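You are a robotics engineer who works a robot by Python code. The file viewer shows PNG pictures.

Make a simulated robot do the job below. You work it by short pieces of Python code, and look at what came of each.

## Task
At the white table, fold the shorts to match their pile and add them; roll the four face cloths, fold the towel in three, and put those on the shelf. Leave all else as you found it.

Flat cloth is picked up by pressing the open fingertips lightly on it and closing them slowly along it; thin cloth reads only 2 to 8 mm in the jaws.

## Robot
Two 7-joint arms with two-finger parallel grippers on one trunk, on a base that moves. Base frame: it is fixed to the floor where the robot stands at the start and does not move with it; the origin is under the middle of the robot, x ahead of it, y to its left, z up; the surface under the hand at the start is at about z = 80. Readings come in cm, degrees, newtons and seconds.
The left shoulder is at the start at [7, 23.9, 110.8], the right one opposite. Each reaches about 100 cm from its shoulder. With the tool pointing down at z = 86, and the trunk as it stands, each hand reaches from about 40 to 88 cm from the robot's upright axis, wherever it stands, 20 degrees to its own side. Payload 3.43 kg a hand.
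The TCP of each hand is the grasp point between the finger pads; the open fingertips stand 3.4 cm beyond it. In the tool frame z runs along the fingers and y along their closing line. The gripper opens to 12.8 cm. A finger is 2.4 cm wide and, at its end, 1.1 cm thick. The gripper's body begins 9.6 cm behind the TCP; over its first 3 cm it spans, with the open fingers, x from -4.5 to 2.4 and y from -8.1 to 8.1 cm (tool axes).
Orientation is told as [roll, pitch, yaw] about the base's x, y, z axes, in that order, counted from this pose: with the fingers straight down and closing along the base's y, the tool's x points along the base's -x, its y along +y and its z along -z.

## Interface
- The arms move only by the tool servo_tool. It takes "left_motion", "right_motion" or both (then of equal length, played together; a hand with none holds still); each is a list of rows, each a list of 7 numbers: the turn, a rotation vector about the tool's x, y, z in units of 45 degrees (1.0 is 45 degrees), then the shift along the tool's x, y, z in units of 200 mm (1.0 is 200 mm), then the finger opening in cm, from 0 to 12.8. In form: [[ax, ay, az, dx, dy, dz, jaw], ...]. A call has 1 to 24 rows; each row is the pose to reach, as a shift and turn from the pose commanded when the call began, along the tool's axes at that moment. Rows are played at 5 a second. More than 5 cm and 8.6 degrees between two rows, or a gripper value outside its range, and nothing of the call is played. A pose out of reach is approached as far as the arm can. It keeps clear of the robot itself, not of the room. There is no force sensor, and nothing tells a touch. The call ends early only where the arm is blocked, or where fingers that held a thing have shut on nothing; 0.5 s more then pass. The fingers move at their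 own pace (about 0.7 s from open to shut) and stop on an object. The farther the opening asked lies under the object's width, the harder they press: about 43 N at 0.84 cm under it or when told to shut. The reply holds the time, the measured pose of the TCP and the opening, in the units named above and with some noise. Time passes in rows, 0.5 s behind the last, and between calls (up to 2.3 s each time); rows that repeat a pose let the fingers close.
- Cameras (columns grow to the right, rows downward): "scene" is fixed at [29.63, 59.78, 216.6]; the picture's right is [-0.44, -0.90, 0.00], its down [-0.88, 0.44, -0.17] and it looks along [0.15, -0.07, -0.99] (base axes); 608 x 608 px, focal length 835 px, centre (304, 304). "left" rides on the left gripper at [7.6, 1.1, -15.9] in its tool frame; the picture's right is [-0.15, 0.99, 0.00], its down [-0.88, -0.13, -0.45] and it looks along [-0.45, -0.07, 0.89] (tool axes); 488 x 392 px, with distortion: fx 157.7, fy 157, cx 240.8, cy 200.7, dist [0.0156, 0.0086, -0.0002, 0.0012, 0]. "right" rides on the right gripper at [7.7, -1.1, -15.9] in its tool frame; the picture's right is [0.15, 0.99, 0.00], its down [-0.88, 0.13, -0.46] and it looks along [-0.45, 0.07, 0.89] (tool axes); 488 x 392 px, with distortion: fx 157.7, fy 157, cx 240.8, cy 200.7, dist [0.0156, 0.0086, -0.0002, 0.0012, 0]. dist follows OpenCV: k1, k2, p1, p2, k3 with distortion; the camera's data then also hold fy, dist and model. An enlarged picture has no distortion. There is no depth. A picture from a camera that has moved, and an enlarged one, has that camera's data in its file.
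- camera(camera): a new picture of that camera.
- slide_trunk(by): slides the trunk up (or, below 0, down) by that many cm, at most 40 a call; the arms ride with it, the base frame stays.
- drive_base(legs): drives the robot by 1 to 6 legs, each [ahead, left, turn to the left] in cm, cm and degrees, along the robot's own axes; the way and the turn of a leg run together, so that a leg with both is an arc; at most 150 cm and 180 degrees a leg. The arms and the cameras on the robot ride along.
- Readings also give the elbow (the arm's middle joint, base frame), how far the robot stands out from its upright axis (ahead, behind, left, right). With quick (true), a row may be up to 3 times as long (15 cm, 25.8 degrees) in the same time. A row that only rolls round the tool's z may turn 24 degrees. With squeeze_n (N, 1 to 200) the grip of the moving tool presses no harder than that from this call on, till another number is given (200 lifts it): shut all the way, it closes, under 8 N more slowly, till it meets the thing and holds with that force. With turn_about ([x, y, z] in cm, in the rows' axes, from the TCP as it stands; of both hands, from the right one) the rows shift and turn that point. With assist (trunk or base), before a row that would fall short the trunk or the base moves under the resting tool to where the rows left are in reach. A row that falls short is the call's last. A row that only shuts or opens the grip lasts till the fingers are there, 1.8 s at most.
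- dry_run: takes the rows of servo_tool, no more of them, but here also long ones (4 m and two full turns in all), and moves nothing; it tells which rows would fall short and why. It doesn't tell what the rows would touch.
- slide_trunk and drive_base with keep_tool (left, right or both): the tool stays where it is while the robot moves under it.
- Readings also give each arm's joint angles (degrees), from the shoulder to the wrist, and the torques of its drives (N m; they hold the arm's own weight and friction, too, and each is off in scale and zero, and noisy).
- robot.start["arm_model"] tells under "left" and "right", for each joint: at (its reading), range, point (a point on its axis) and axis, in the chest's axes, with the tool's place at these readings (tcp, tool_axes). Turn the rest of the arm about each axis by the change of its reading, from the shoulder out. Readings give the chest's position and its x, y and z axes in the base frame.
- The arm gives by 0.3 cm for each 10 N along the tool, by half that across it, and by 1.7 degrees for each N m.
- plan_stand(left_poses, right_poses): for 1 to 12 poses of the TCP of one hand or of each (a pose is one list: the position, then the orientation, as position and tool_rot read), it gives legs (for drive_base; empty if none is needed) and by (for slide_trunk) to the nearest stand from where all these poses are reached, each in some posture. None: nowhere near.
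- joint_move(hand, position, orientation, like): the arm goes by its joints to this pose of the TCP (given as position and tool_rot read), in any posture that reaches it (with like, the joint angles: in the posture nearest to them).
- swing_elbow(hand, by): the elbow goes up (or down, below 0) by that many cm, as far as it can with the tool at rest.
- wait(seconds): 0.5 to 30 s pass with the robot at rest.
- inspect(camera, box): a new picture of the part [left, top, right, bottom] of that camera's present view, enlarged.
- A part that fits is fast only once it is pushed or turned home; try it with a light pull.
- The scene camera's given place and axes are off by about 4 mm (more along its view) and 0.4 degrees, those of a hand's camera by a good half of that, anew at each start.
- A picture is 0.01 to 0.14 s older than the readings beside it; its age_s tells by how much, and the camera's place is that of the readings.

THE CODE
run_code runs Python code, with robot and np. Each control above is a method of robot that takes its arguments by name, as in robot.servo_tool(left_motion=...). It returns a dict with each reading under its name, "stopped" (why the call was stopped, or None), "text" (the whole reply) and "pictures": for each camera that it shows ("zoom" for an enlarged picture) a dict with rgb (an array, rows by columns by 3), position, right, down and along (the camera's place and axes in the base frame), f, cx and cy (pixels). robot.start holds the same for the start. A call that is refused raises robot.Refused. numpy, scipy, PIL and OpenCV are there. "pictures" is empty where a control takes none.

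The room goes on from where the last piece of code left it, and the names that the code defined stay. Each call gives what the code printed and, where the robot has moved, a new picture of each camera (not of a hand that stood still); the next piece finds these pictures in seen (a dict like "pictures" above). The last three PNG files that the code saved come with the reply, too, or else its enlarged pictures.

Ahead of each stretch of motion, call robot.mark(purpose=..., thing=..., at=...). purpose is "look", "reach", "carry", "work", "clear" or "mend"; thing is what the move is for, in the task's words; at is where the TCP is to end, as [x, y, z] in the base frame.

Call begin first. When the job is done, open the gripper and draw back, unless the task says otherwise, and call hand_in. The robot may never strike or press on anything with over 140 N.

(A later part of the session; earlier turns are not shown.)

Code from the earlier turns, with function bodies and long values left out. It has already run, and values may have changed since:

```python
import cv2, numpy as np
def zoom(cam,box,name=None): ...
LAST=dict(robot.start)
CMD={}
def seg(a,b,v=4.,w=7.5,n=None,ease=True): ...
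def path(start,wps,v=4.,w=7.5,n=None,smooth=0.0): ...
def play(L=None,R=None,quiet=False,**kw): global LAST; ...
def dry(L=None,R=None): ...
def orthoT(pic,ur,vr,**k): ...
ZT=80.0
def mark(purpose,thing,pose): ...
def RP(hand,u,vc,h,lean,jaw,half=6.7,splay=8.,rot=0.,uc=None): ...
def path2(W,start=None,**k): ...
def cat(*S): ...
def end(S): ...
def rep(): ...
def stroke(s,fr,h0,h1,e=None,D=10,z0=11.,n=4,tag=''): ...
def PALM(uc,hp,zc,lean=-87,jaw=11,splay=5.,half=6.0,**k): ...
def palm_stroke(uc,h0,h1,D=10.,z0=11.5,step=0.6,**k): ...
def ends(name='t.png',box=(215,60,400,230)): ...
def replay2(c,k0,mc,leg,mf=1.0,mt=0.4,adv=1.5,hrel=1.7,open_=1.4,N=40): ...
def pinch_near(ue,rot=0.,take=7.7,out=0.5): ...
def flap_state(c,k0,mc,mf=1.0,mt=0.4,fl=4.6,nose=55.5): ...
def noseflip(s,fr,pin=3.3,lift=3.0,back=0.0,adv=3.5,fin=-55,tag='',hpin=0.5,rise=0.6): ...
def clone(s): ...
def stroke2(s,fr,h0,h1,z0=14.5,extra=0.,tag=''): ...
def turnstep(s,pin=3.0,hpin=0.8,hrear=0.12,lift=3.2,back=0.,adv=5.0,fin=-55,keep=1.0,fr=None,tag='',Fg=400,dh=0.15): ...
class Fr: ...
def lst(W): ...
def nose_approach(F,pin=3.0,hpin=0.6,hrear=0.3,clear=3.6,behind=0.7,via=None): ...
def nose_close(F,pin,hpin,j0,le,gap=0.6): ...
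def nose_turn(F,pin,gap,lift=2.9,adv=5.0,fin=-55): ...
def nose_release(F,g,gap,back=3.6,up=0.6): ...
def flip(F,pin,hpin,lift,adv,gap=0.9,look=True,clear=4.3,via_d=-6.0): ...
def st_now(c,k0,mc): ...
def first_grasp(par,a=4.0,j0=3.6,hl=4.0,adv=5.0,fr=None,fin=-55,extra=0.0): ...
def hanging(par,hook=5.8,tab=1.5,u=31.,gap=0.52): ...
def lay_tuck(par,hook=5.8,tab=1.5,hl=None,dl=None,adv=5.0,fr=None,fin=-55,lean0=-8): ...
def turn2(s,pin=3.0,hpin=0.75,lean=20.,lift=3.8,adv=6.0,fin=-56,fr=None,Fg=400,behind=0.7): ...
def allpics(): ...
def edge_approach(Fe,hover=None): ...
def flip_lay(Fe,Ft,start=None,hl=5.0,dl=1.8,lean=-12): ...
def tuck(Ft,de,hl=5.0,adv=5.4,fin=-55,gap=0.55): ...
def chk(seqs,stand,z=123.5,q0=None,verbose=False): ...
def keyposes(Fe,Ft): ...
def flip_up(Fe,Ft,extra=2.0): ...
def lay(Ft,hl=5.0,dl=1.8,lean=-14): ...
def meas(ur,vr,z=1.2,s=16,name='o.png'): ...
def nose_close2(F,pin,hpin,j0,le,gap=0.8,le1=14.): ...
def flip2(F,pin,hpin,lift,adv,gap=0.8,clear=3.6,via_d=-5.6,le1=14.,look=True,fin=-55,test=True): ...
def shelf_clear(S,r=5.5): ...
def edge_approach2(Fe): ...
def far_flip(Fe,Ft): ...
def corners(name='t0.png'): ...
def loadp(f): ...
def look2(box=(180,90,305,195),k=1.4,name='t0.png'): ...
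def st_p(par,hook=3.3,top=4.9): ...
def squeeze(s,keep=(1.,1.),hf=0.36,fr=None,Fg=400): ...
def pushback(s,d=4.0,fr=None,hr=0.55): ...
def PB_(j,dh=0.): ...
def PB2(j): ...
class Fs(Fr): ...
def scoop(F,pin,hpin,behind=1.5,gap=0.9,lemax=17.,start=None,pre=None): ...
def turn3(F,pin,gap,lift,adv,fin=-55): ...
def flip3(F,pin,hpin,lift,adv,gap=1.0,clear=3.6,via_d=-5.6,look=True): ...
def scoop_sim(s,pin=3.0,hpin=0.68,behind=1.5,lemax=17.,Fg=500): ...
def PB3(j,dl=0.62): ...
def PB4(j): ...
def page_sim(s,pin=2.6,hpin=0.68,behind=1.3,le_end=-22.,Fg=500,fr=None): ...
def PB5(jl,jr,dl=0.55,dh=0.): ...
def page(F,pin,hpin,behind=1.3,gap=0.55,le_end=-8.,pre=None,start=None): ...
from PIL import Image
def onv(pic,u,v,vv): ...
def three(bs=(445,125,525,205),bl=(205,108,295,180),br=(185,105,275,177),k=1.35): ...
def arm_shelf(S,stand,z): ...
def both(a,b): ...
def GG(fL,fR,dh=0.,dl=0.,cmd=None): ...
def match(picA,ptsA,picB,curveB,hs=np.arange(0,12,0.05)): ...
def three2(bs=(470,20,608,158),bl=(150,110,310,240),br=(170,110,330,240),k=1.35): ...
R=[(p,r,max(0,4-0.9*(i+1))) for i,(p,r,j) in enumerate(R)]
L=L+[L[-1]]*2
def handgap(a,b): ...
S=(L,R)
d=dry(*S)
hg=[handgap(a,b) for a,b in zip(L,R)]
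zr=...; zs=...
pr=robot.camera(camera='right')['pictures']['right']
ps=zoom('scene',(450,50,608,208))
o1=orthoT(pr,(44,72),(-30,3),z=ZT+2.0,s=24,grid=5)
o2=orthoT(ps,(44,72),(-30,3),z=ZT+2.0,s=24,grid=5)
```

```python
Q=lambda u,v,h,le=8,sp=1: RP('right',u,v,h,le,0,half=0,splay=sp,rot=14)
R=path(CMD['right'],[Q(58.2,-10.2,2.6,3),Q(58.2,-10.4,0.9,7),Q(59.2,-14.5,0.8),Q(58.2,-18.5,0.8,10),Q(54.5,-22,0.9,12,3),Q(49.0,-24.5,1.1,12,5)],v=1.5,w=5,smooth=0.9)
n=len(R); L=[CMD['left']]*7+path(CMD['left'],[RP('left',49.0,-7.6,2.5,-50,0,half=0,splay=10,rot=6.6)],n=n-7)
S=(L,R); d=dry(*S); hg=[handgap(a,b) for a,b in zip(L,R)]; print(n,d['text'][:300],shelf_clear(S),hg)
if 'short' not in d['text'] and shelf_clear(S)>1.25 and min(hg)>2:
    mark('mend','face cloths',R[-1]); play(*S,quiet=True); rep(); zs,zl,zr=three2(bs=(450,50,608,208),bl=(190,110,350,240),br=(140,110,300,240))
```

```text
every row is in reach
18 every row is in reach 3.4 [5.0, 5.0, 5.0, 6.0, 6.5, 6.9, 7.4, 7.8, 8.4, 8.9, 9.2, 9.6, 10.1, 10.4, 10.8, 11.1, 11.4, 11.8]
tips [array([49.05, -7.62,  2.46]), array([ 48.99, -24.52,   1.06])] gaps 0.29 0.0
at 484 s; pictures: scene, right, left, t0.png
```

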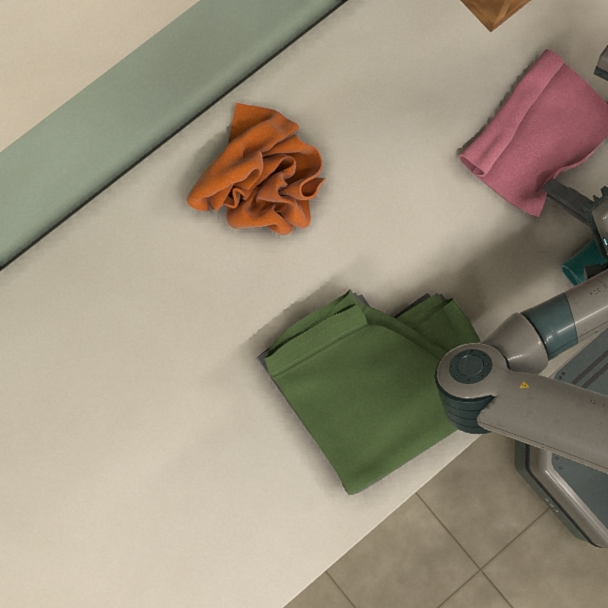

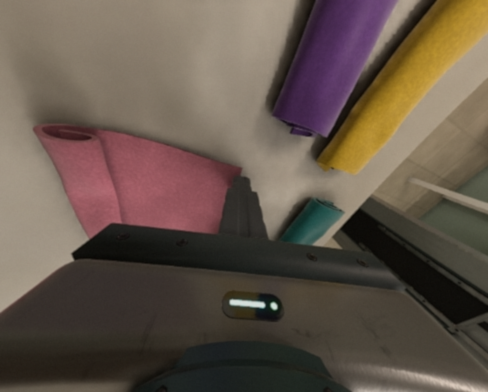

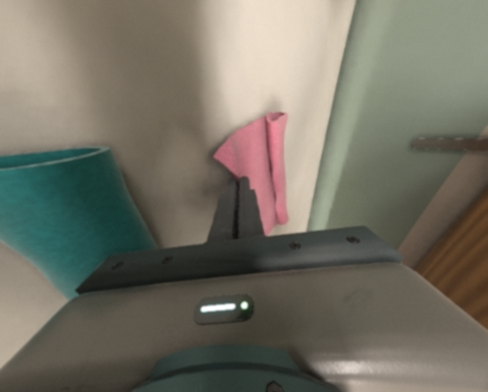

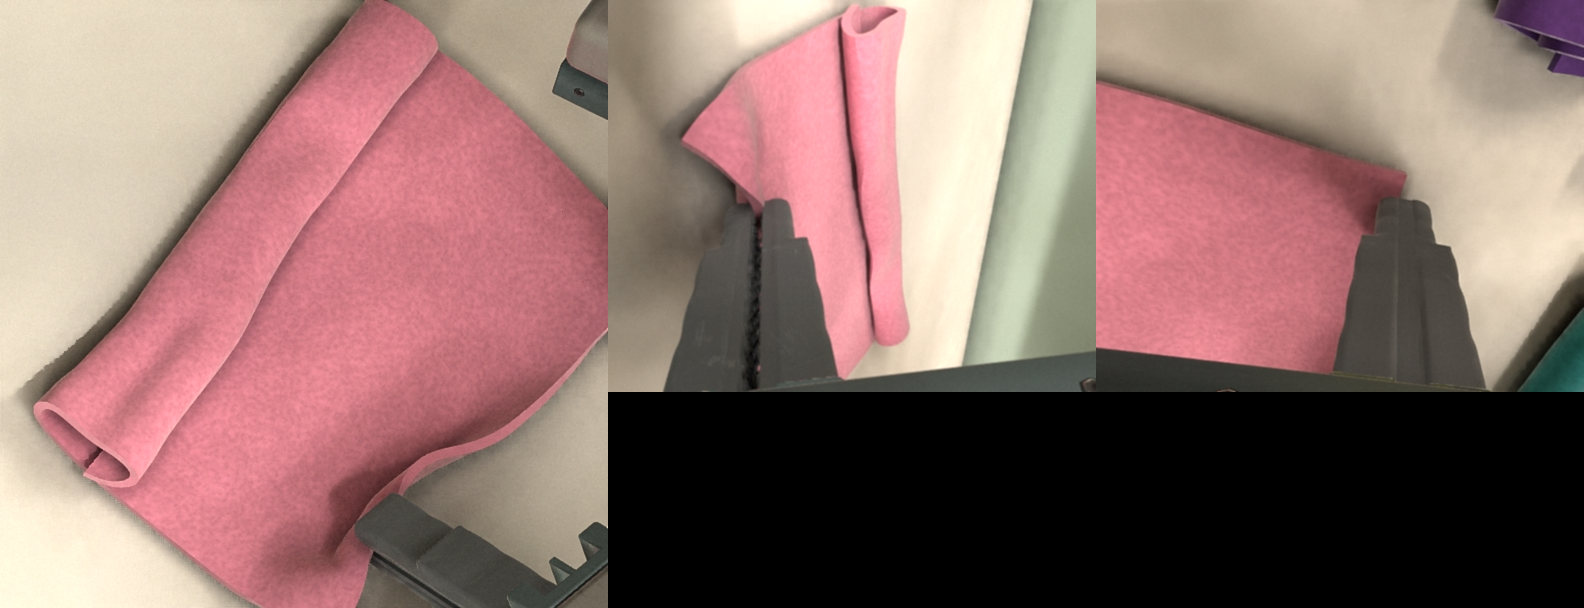

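```python
Q=lambda u,v,h,le=0,sp=4,j=0,rot=6: RP('right',u,v,h,le,j,half=0,splay=sp,rot=rot)
QL=lambda u,v,h,le=0,sp=8,j=0,rot=3: RP('left',u,v,h,le,j,half=0,splay=sp,rot=rot)
R=path(CMD['right'],[Q(51.2,-23.2,1.0,4),Q(51.6,-23.0,0.2,0)],n=4,smooth=0.3)
L=path(CMD['left'],[QL(48.4,-7.6,1.7,-38,rot=5)],n=4)
R2=path(R[-1],[Q(46.0,-23.2,0.2,0,rot=0)],n=5); L2=path(L[-1],[QL(44.9,-7.6,1.1,-30,rot=0)],n=5)
S=(L+L2,R+R2); d=dry(*S); print(d['text'][:100])
mark('mend','face cloths',R2[-1]); play(*S,quiet=True); rep()
L3=path(CMD['left'],[QL(44.4,-7.6,1.5,-30,j=2.2,rot=0)],n=2); L3+=path(L3[-1],[QL(44.0,-7.2,3.4,-22,j=2.6,rot=1),QL(50.5,-5.2,4.6,-12,j=2.0,rot=5)],v=1.8,smooth=0.8)
R3=path(CMD['right'],[Q(46.4,-23.0,2.0,-3,rot=0),Q(53.0,-20,4.6,-12,6,j=2.0,rot=6)],n=len(L3),smooth=0.8)
play(L3,R3,quiet=True); rep(); pl,pr=meas((40,68),(-30,4),z=1.0,s=24)
Image.fromarray(np.clip(np.array(Image.open('o.png'))*1.3,0,255).astype(np.uint8)).save('o.png')
```

```text
every row is in reach
every row is in reach
tips [array([44.87, -7.62,  1.13]), array([ 46.12, -23.18,   0.4 ])] gaps 0.29 0.0
tips [array([50.53, -5.24,  4.59]), array([ 53.04, -20.01,   4.56])] gaps 2.16 2.02
at 489 s; pictures: scene, right, left, o.png
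```

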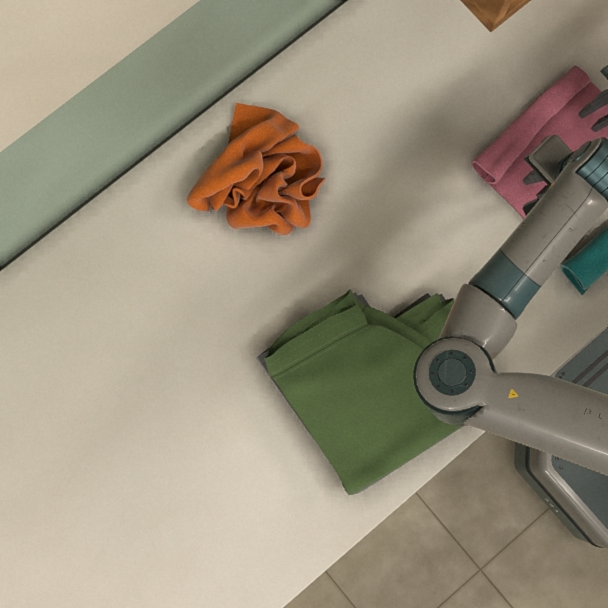

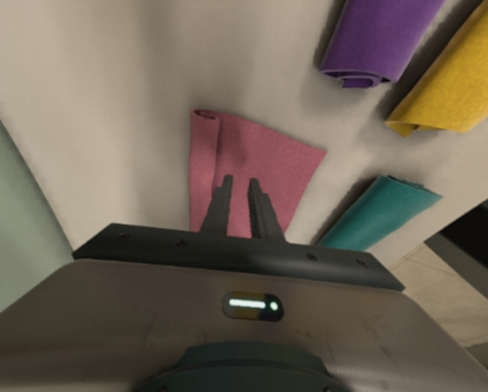

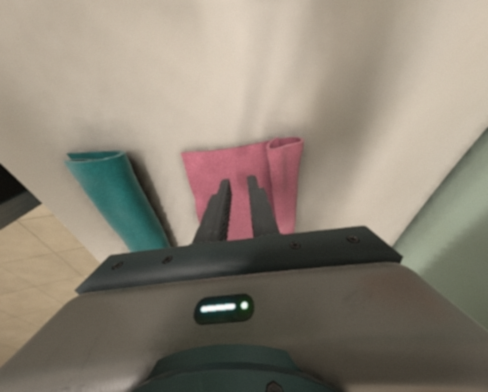

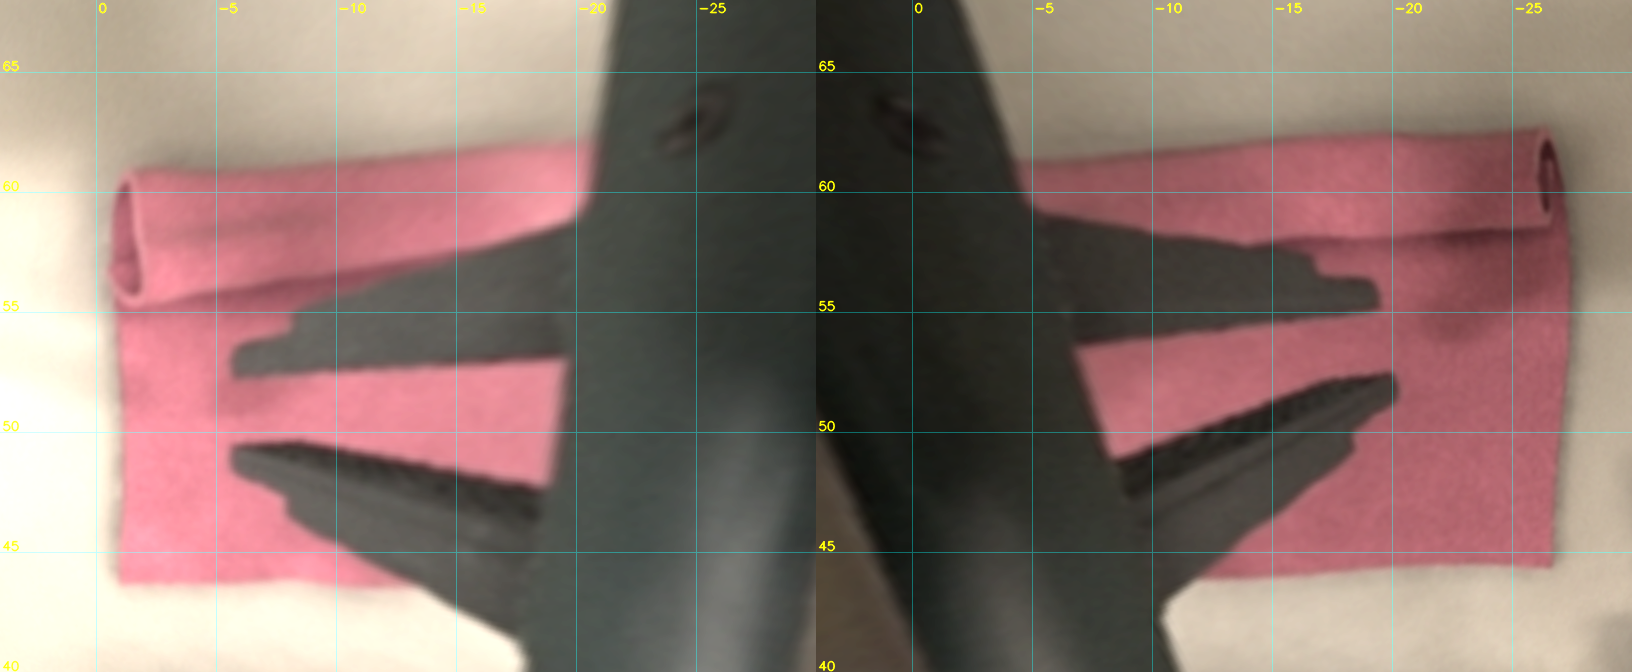

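```python
Fp=Fs(53.7,-4.9,5,half=0.,splay=6.)
L=path(CMD['left'],[PB5(1.75,1.75,dh=2.4)[0],PB5(1.75,1.75,dh=0.8)[0]],v=1.6,smooth=0.6); L+=seg(L[-1],PB5(1.75,1.75)[0],n=2)
L+=[PB5(j,j)[0] for j in (2.25,2.8,3.35,3.9)]; L+=[L[-1]]
Fq=Fs(61.9,-13.8,1.5,half=6.7,splay=5.)
L2=path(L[-1],[PB5(3.9,3.9,dh=2.6)[0],Fq.F(-4.4,3.6,-10,3.9)[0]],v=1.6,smooth=0.8)
R=[CMD['right']]*(len(L)-2)+path(CMD['right'],[Fq.F(-4.4,3.6,-10,3.9)[1]],n=len(L2)+2)
S=(L+L2,R); d=dry(*S); print(d['text'][:100],shelf_clear(S),min(handgap(a,b) for a,b in zip(*S)))
if 'short' not in d['text']:
    mark('work','face cloths',L[-1]); play(*S,quiet=True); rep(); pl,pr=meas((40,68),(-30,4),z=1.0,s=24)
    Image.fromarray(np.clip(np.array(Image.open('o.png'))*1.3,0,255).astype(np.uint8)).save('o.png'); look2(box=(190,105,292,187),k=1.4)
```

```text
every row is in reach
every row is in reach 7.7 6.7
tips [array([59.23, -7.18,  3.92]), array([ 59.68, -20.58,   3.9 ])] gaps 3.9 3.97
at 493 s; pictures: scene, right, left, o.png, t0.png
```

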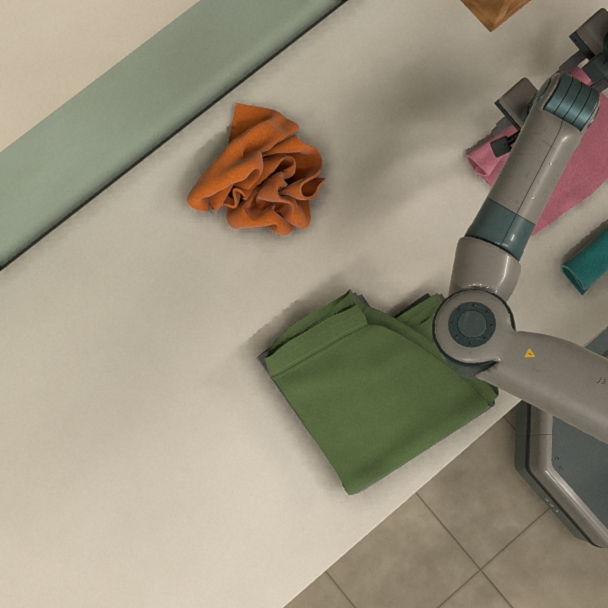

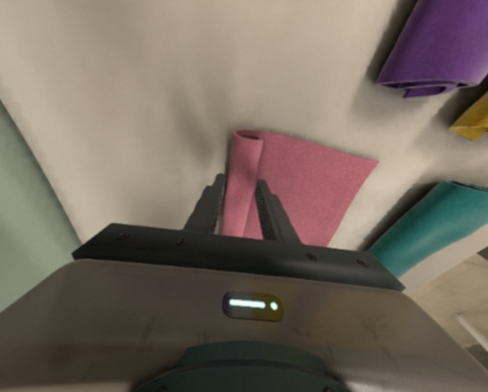

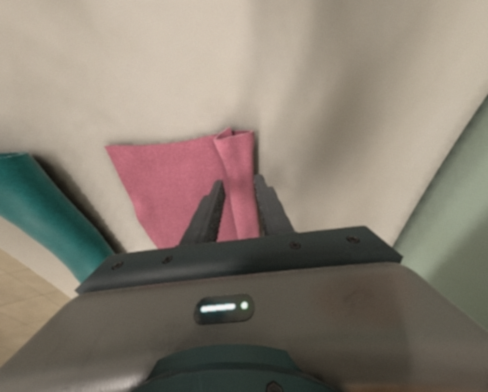

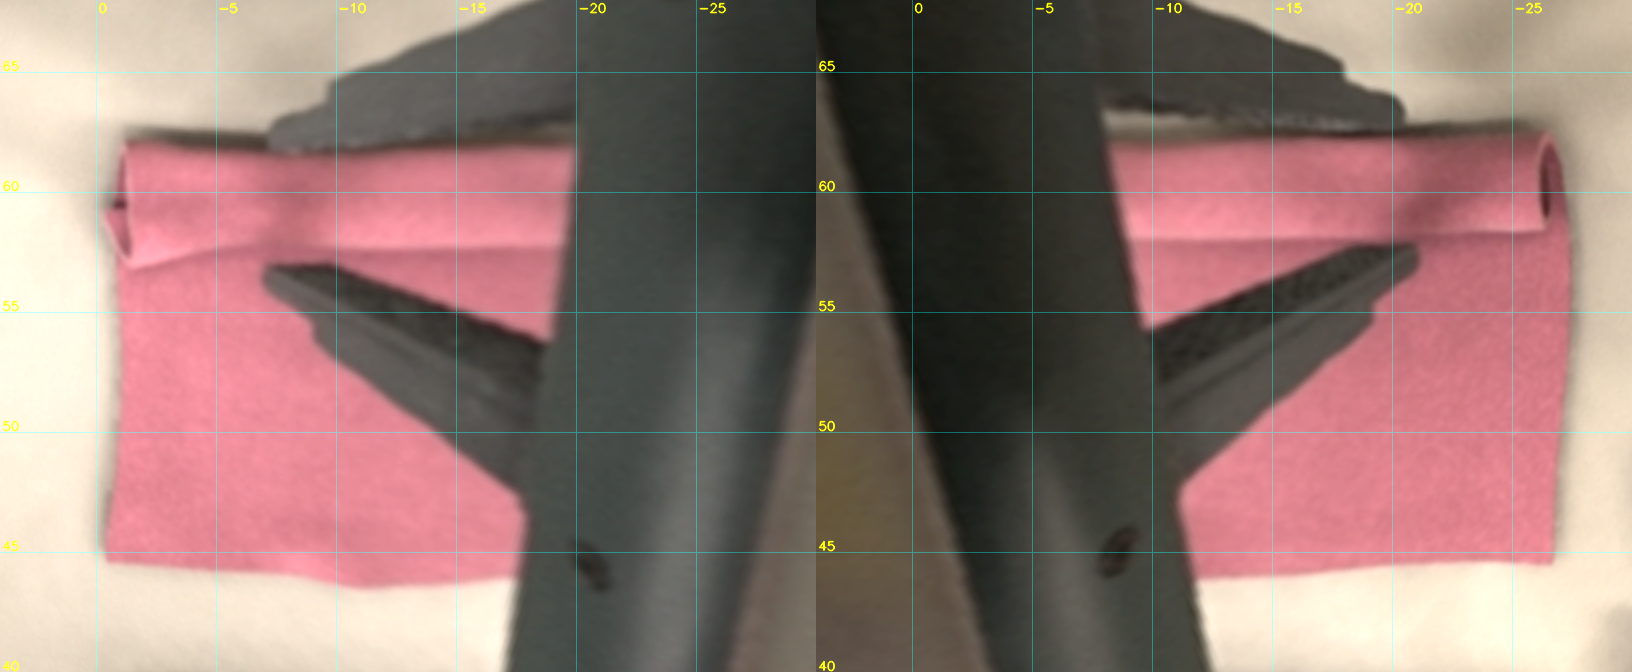

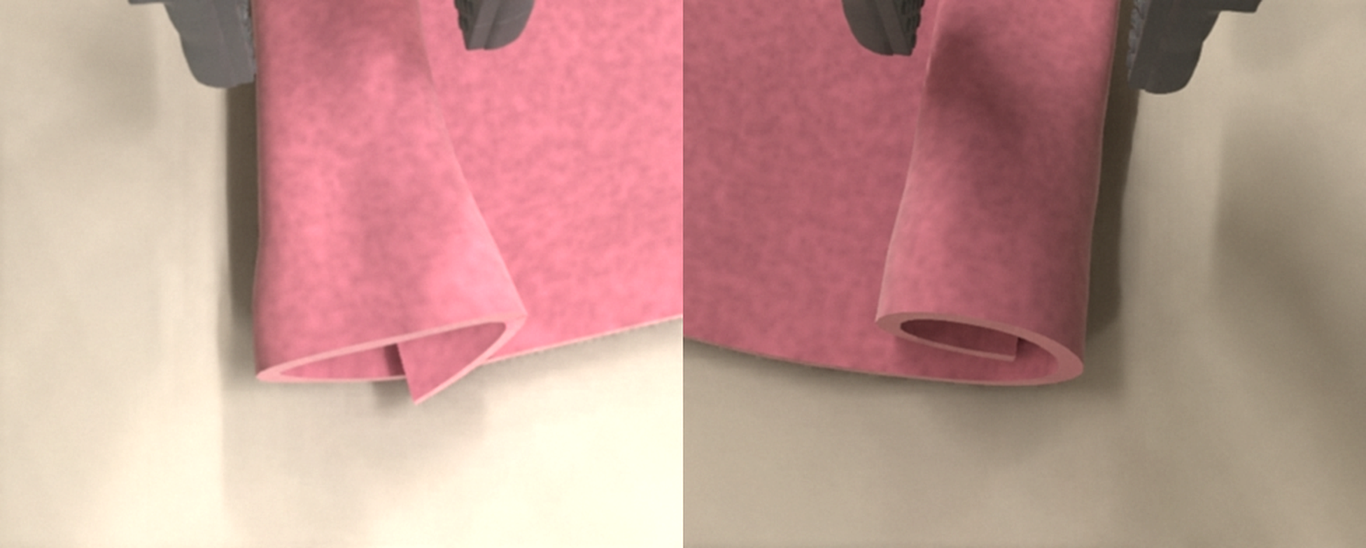

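```python
F=Fs(62.0,-13.8,0.5,half=6.7,splay=3.)
pin=2.3
S=page(F,pin,0.8,le_end=-6,pre=[F.F(-pin-0.3,2.7,2,pin+1.4)]); d=dry(*S); print(d['text'][:100],shelf_clear(S))
if 'short' not in d['text'] and shelf_clear(S)>1.4:
    mark('work','face cloths',F.P(-6.4,2,-55,0)[1]); play(*S,squeeze_n=15,quiet=True); rep(); look2(box=(195,115,290,195),name='t1.png',k=1.3)
```

```text
every row is in reach
every row is in reach 2.3
tips [array([59.91, -7.22,  1.14]), array([ 60.14, -20.54,   1.16])] gaps 0.5 0.53
at 496 s; pictures: scene, right, left, t1.png
```

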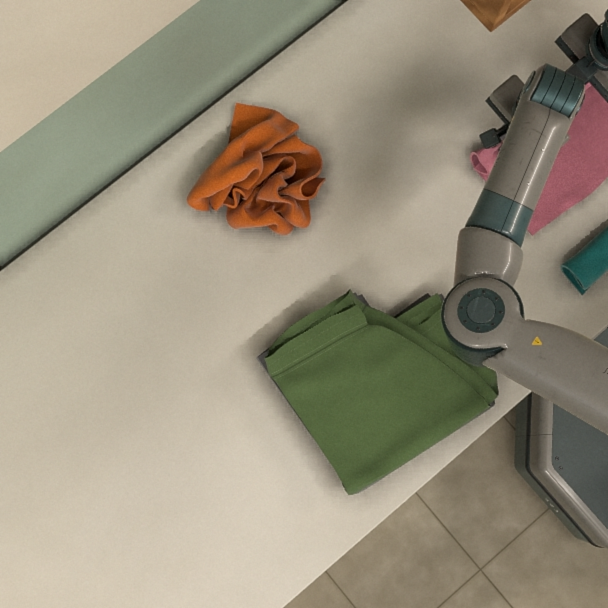

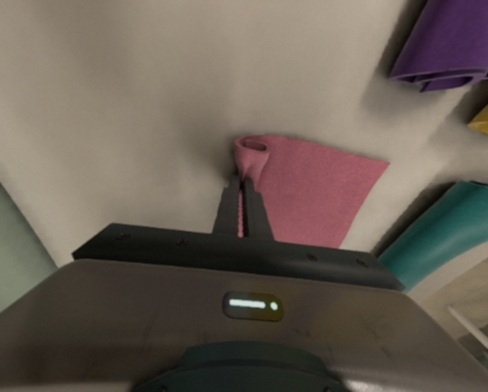

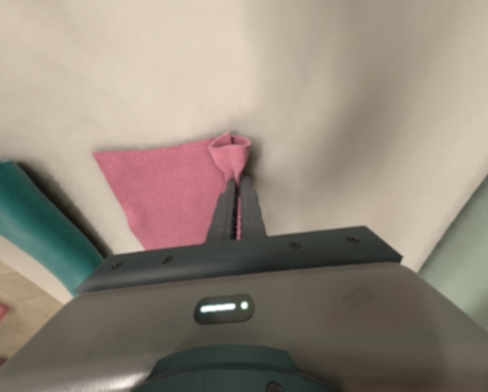

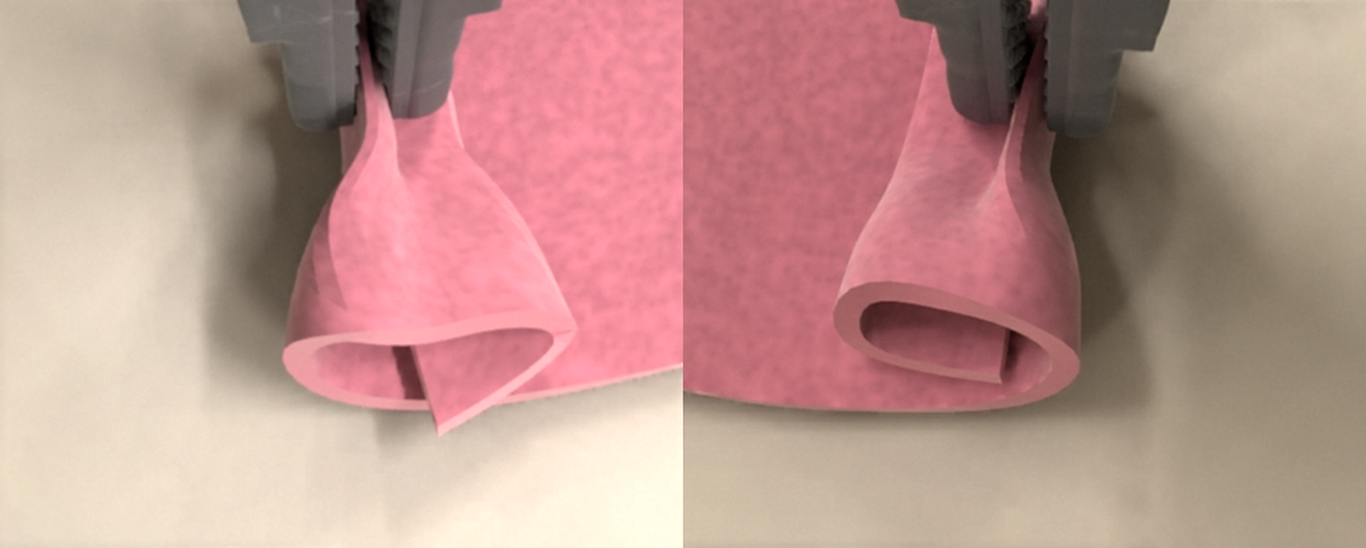

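```python
F.splay=5.; S,g=turn3(F,pin,0.55,3.1,4.4); print(g); play(*S,quiet=True); rep(); look2(box=(180,100,305,205),k=1.3)
```

```text
(-6.425000000000001, np.float64(1.903461254254015), -55)
tips [array([55.53, -7.21,  1.93]), array([ 55.67, -20.57,   1.89])] gaps 0.53 0.51
at 499 s; pictures: scene, right, left, t0.png
```

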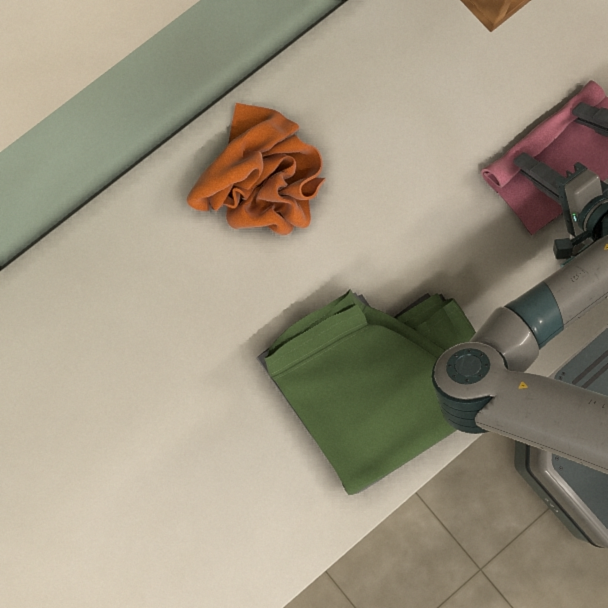

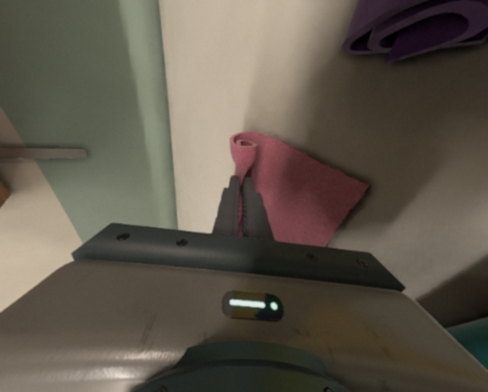

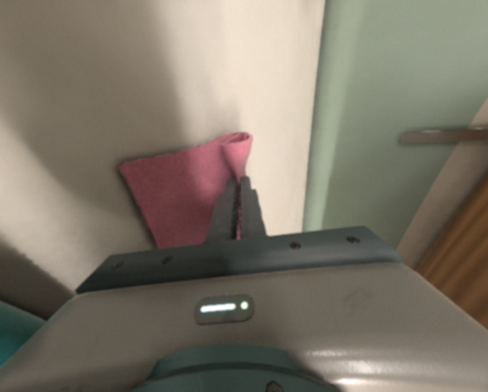

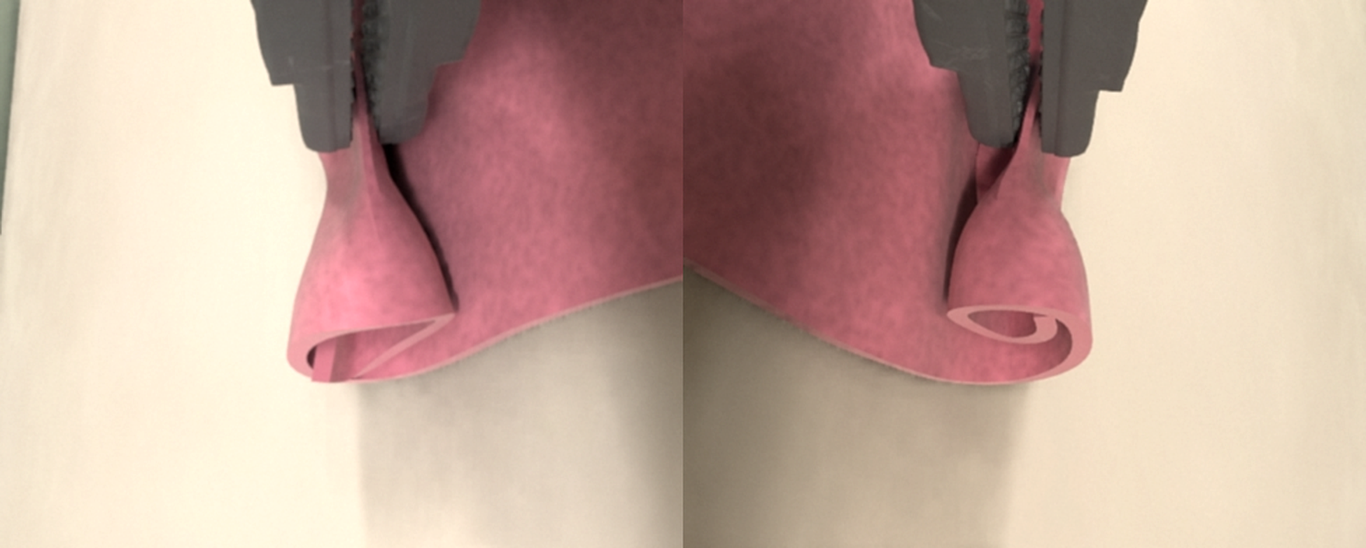

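```python
a=zoom('scene',(470,140,540,210)); b=zoom('scene',(478,75,608,205))
Image.fromarray(np.clip(np.hstack([a['rgb'],b['rgb']])*1.35,0,255).astype(np.uint8)).save('t0.png')
```

```text
at 499 s; pictures: t0.png
```

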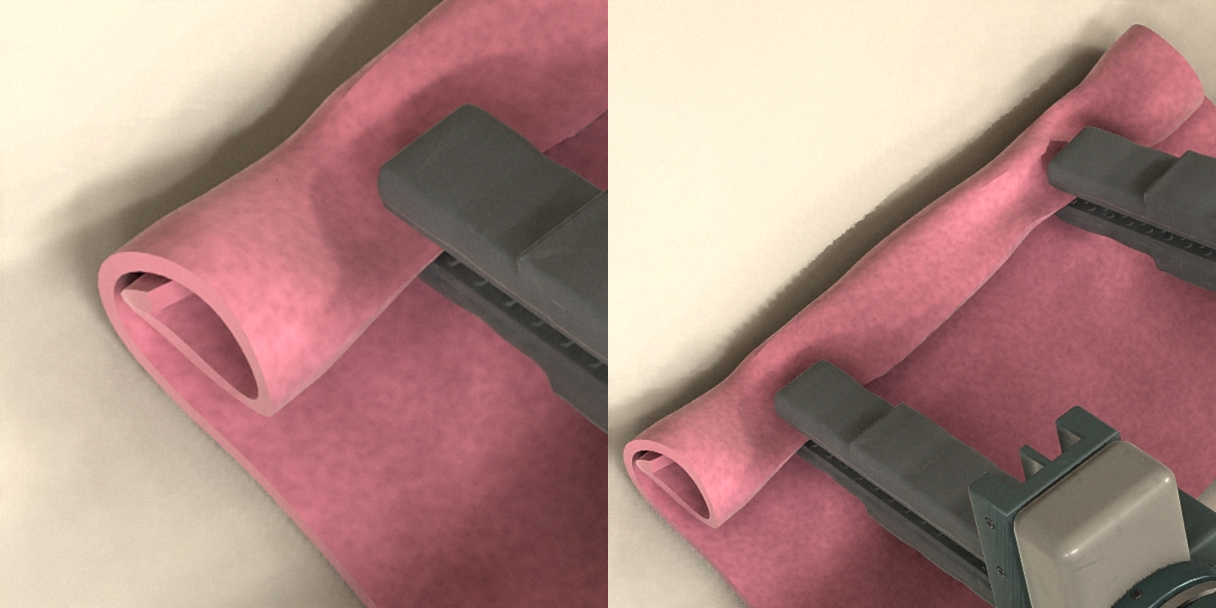

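```python
S=path2([F.P(g[0]-0.7,g[1]+0.35,-58,0),F.P(g[0]-1.6,g[1]+0.05,-60,0)],v=0.6); play(*S,quiet=True); g=(g[0]-1.6,g[1]+0.05,-60); rep()
a=zoom('scene',(474,144,544,214)); b=zoom('right',(205,115,285,180))
W=Image.new('RGB',(608+488,608)); W.paste(Image.fromarray(np.clip(a['rgb']*1.35,0,255).astype(np.uint8)),(0,0)); W.paste(Image.fromarray(np.clip(b['rgb'][::-1,::-1]*1.35,0,255).astype(np.uint8)),(608,0)); W.save('t0.png')
```

```text
tips [array([53.91, -7.21,  1.92]), array([ 54.07, -20.59,   1.91])] gaps 0.53 0.51
at 500 s; pictures: scene, right, left, t0.png
```

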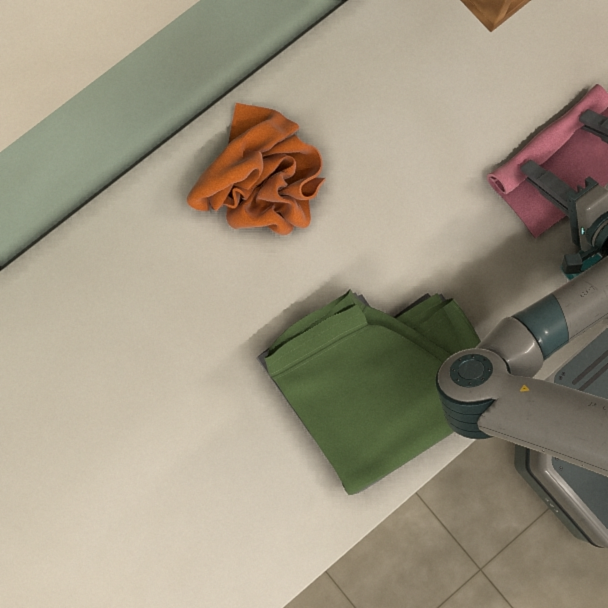

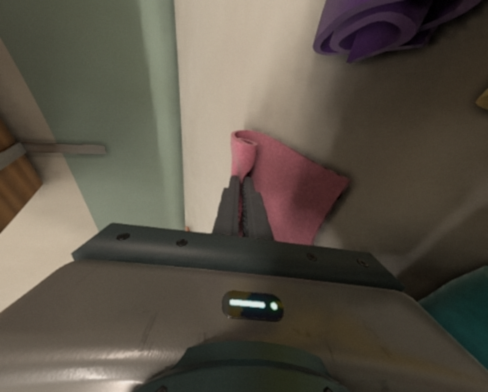

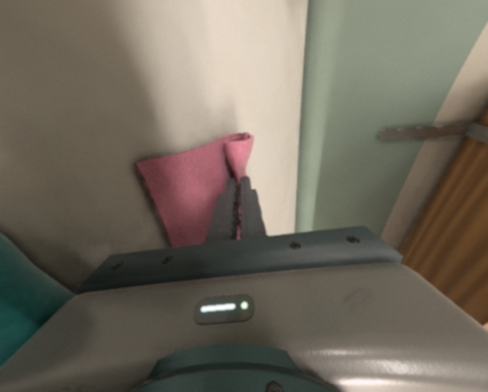

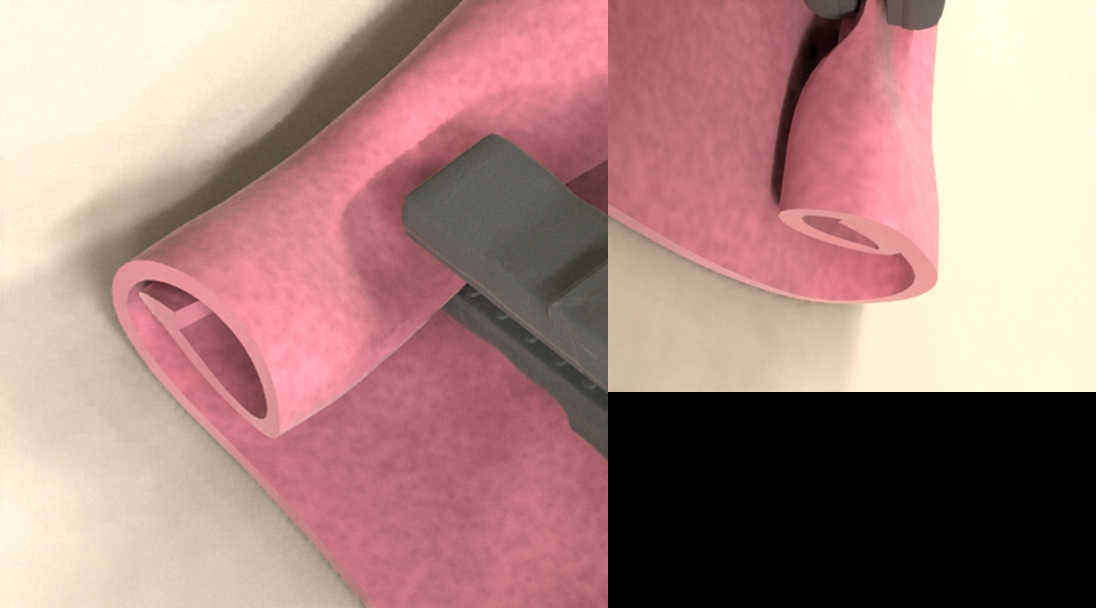

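```python
S=nose_release(F,g,0.55,back=2.6,up=0.6)
S=cat(S,path2([F.F(-10.5,3.9,-25,4.2)],start=end(S),v=2,w=7))
d=dry(*S); print(d['text'][:100]); play(*S,quiet=True); rep()
pl,pr=meas((38,64),(-30,4),z=1.0,s=24)
Image.fromarray(np.clip(np.array(Image.open('o.png'))*1.3,0,255).astype(np.uint8)).save('o.png'); look2(box=(180,100,305,200),k=1.4)
```

```text
every row is in reach
every row is in reach
tips [array([53.29, -7.22,  4.78]), array([ 53.48, -20.62,   4.78])] gaps 4.3 4.1
at 503 s; pictures: scene, right, left, o.png, t0.png
```

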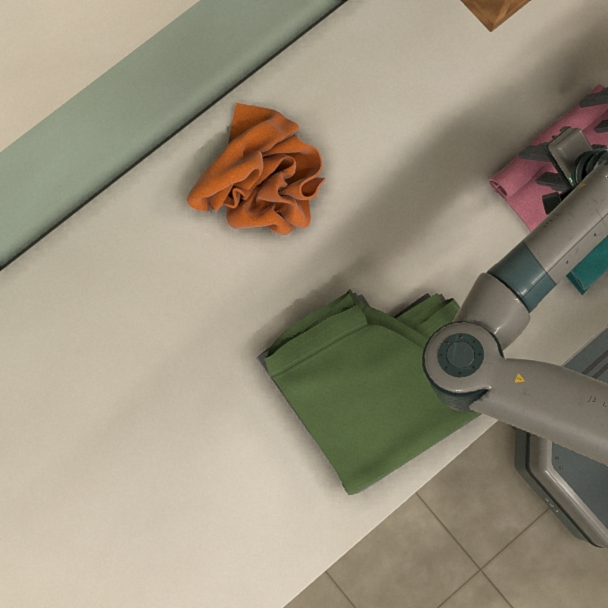

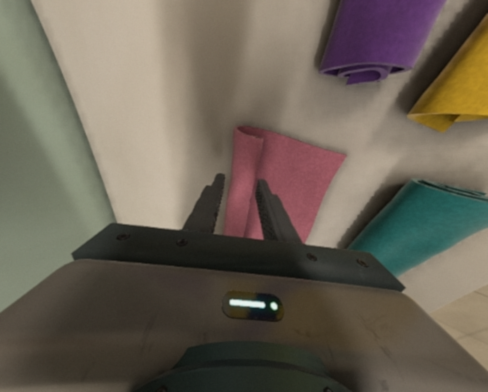

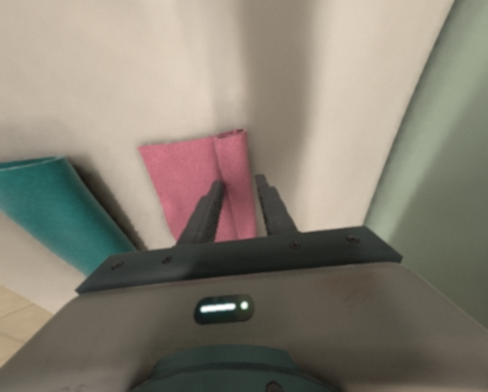

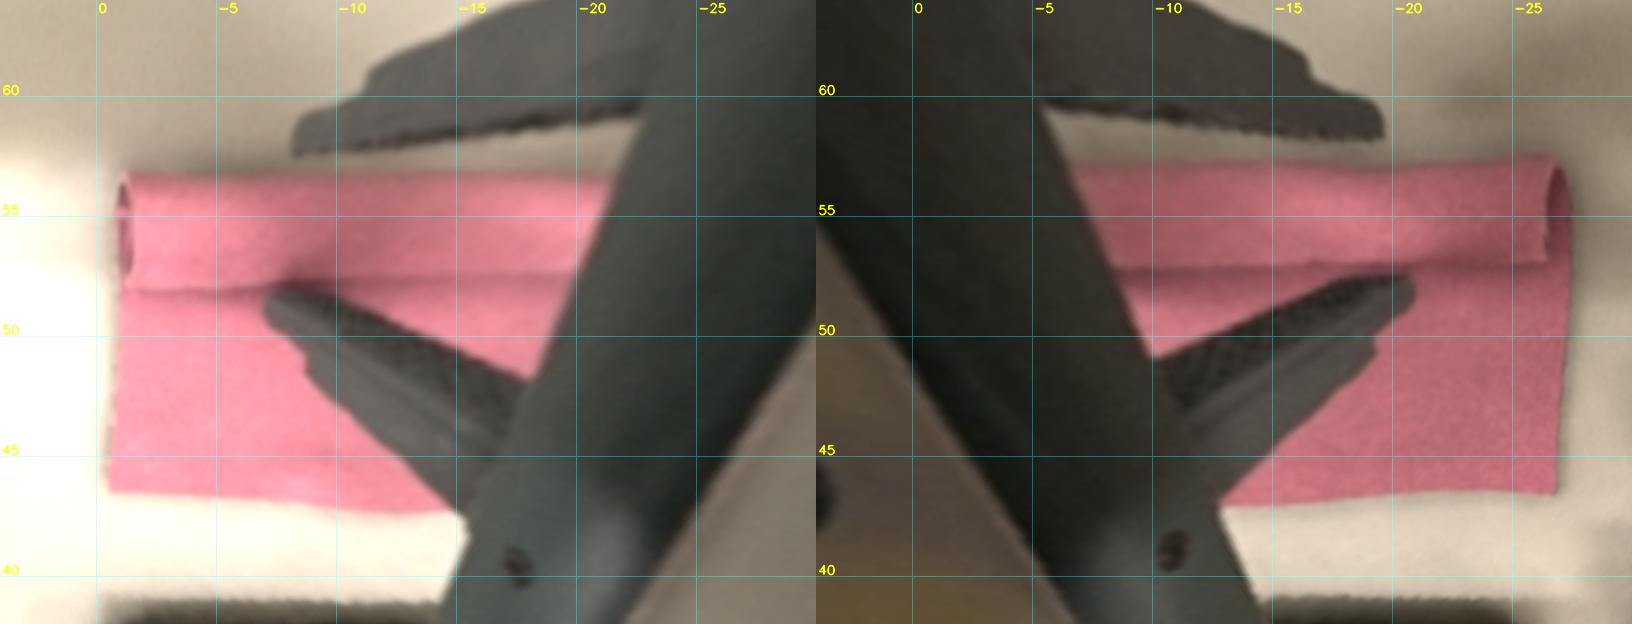

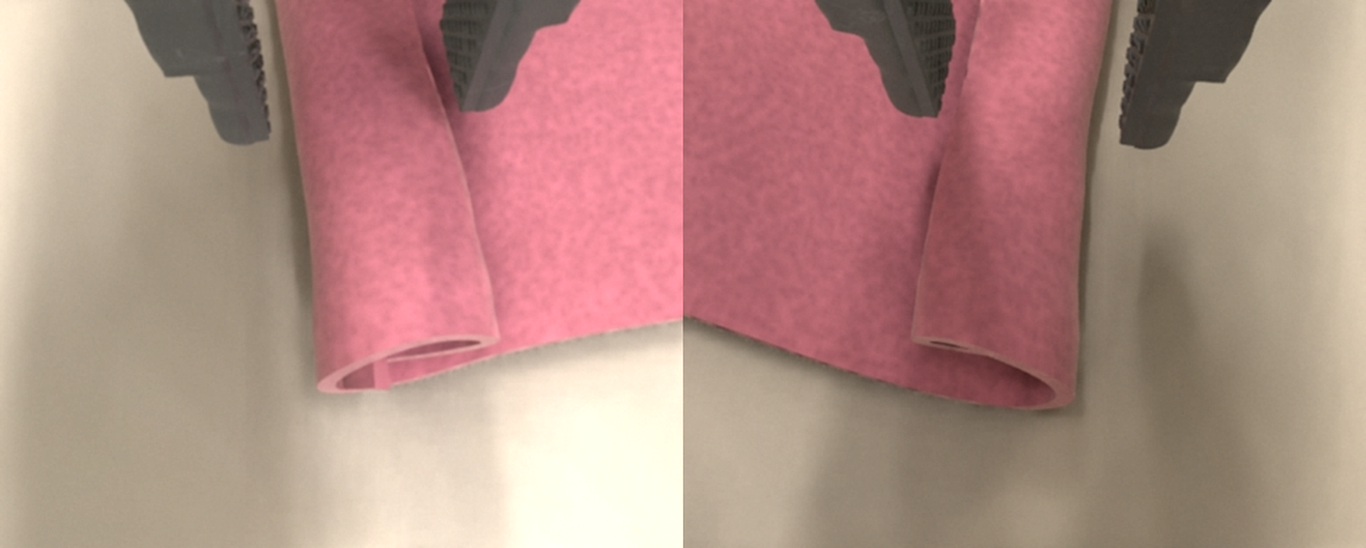

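```python
F=Fs(56.9,-13.9,0.8,half=6.7,splay=3.)
pin=2.75
S=scoop(F,pin,1.0,gap=0.9,pre=[F.F(-pin-0.4,3.2,0,pin+1.5)]); d=dry(*S); print(d['text'][:100],shelf_clear(S))
if 'short' not in d['text'] and shelf_clear(S)>1.4:
    mark('work','face cloths',F.P(-7.4,2,-55,0)[1]); play(*S,squeeze_n=15,quiet=True); rep(); look2(box=(195,115,290,195),name='t1.png',k=1.3)
    if min(LAST['left_finger_gap'],LAST['right_finger_gap'])>0.6:
        F.splay=5.; S,g=turn3(F,pin,0.9,3.5,5.2,fin=-57); play(*S,quiet=True); rep(); look2(box=(180,100,305,205),k=1.3)
```

```text
every row is in reach
every row is in reach 4.2
tips [array([54.55, -7.29,  0.99]), array([ 54.77, -20.66,   1.07])] gaps 0.99 1.17
tips [array([49.3 , -7.33,  2.11]), array([ 49.48, -20.74,   2.07])] gaps 0.94 0.94
at 512 s; pictures: scene, right, left, t1.png, t0.png
```

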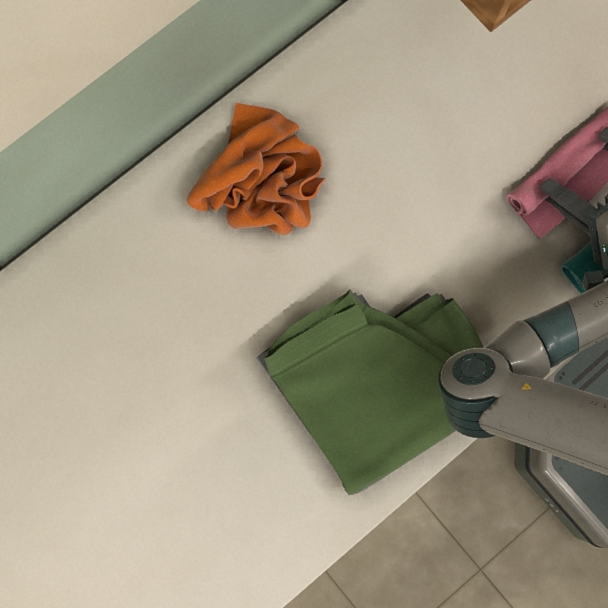

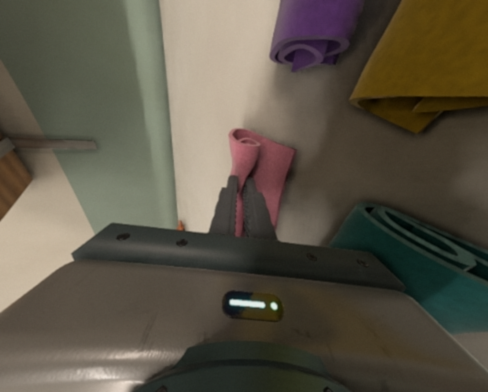

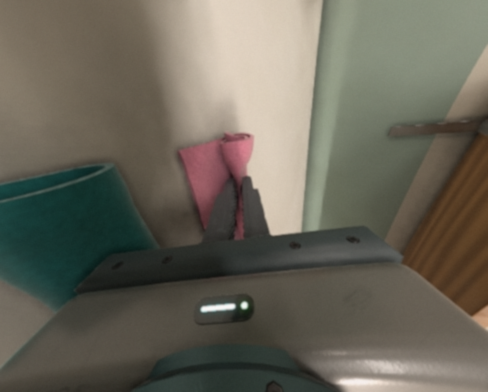

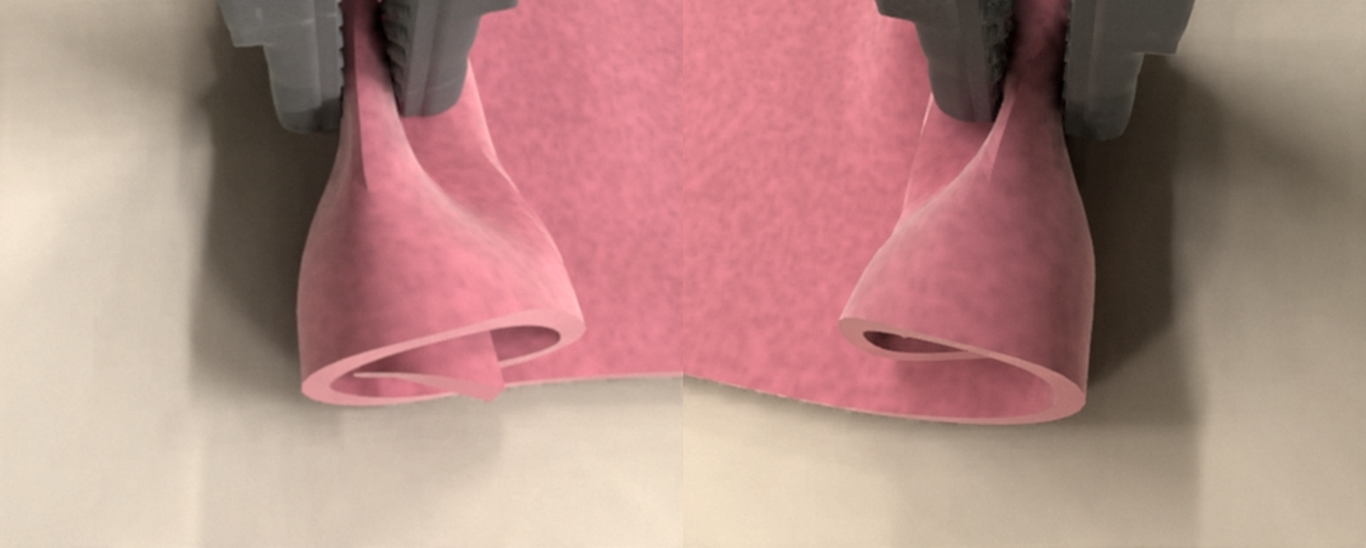

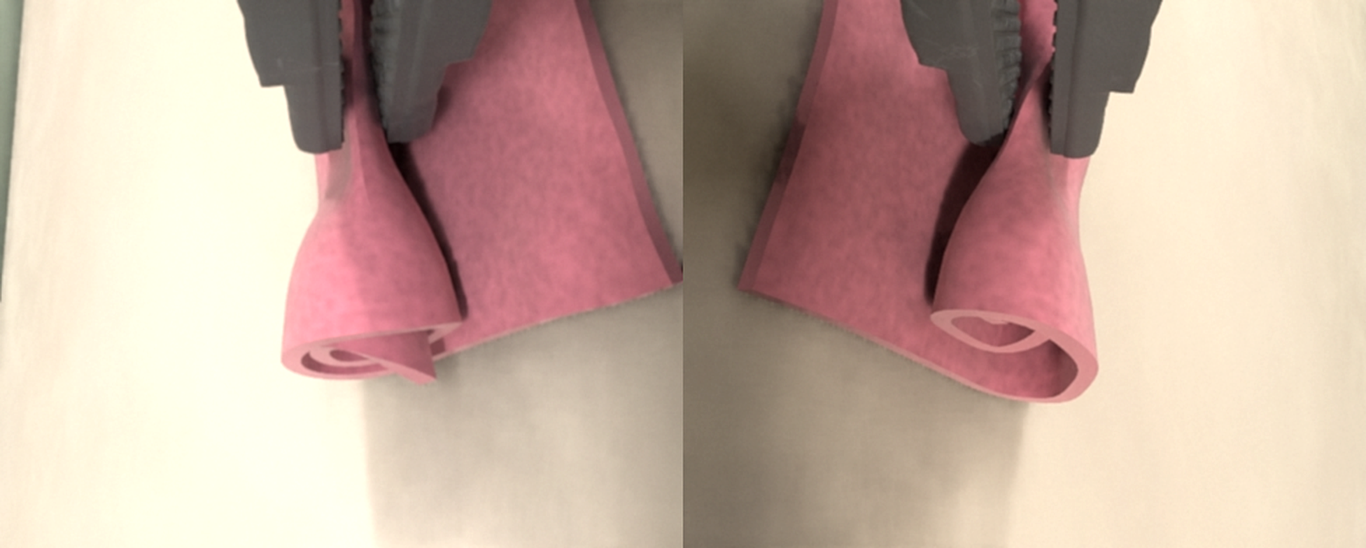

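```python
S=nose_release(F,g,0.9,back=2.4,up=0.6)
S=cat(S,path2([F.F(-9.9,4.1,-22,4.5)],start=end(S),v=2,w=7))
d=dry(*S); print(d['text'][:100]); play(*S,quiet=True); rep()
pl,pr=meas((36,58),(-30,4),z=1.0,s=24)
Image.fromarray(np.clip(np.array(Image.open('o.png'))*1.3,0,255).astype(np.uint8)).save('o.png'); look2(box=(180,100,305,200),k=1.4)
```

```text
every row is in reach
every row is in reach
tips [array([49.  , -7.38,  4.98]), array([ 49.26, -20.73,   4.95])] gaps 4.42 4.43
at 515 s; pictures: scene, right, left, o.png, t0.png
```

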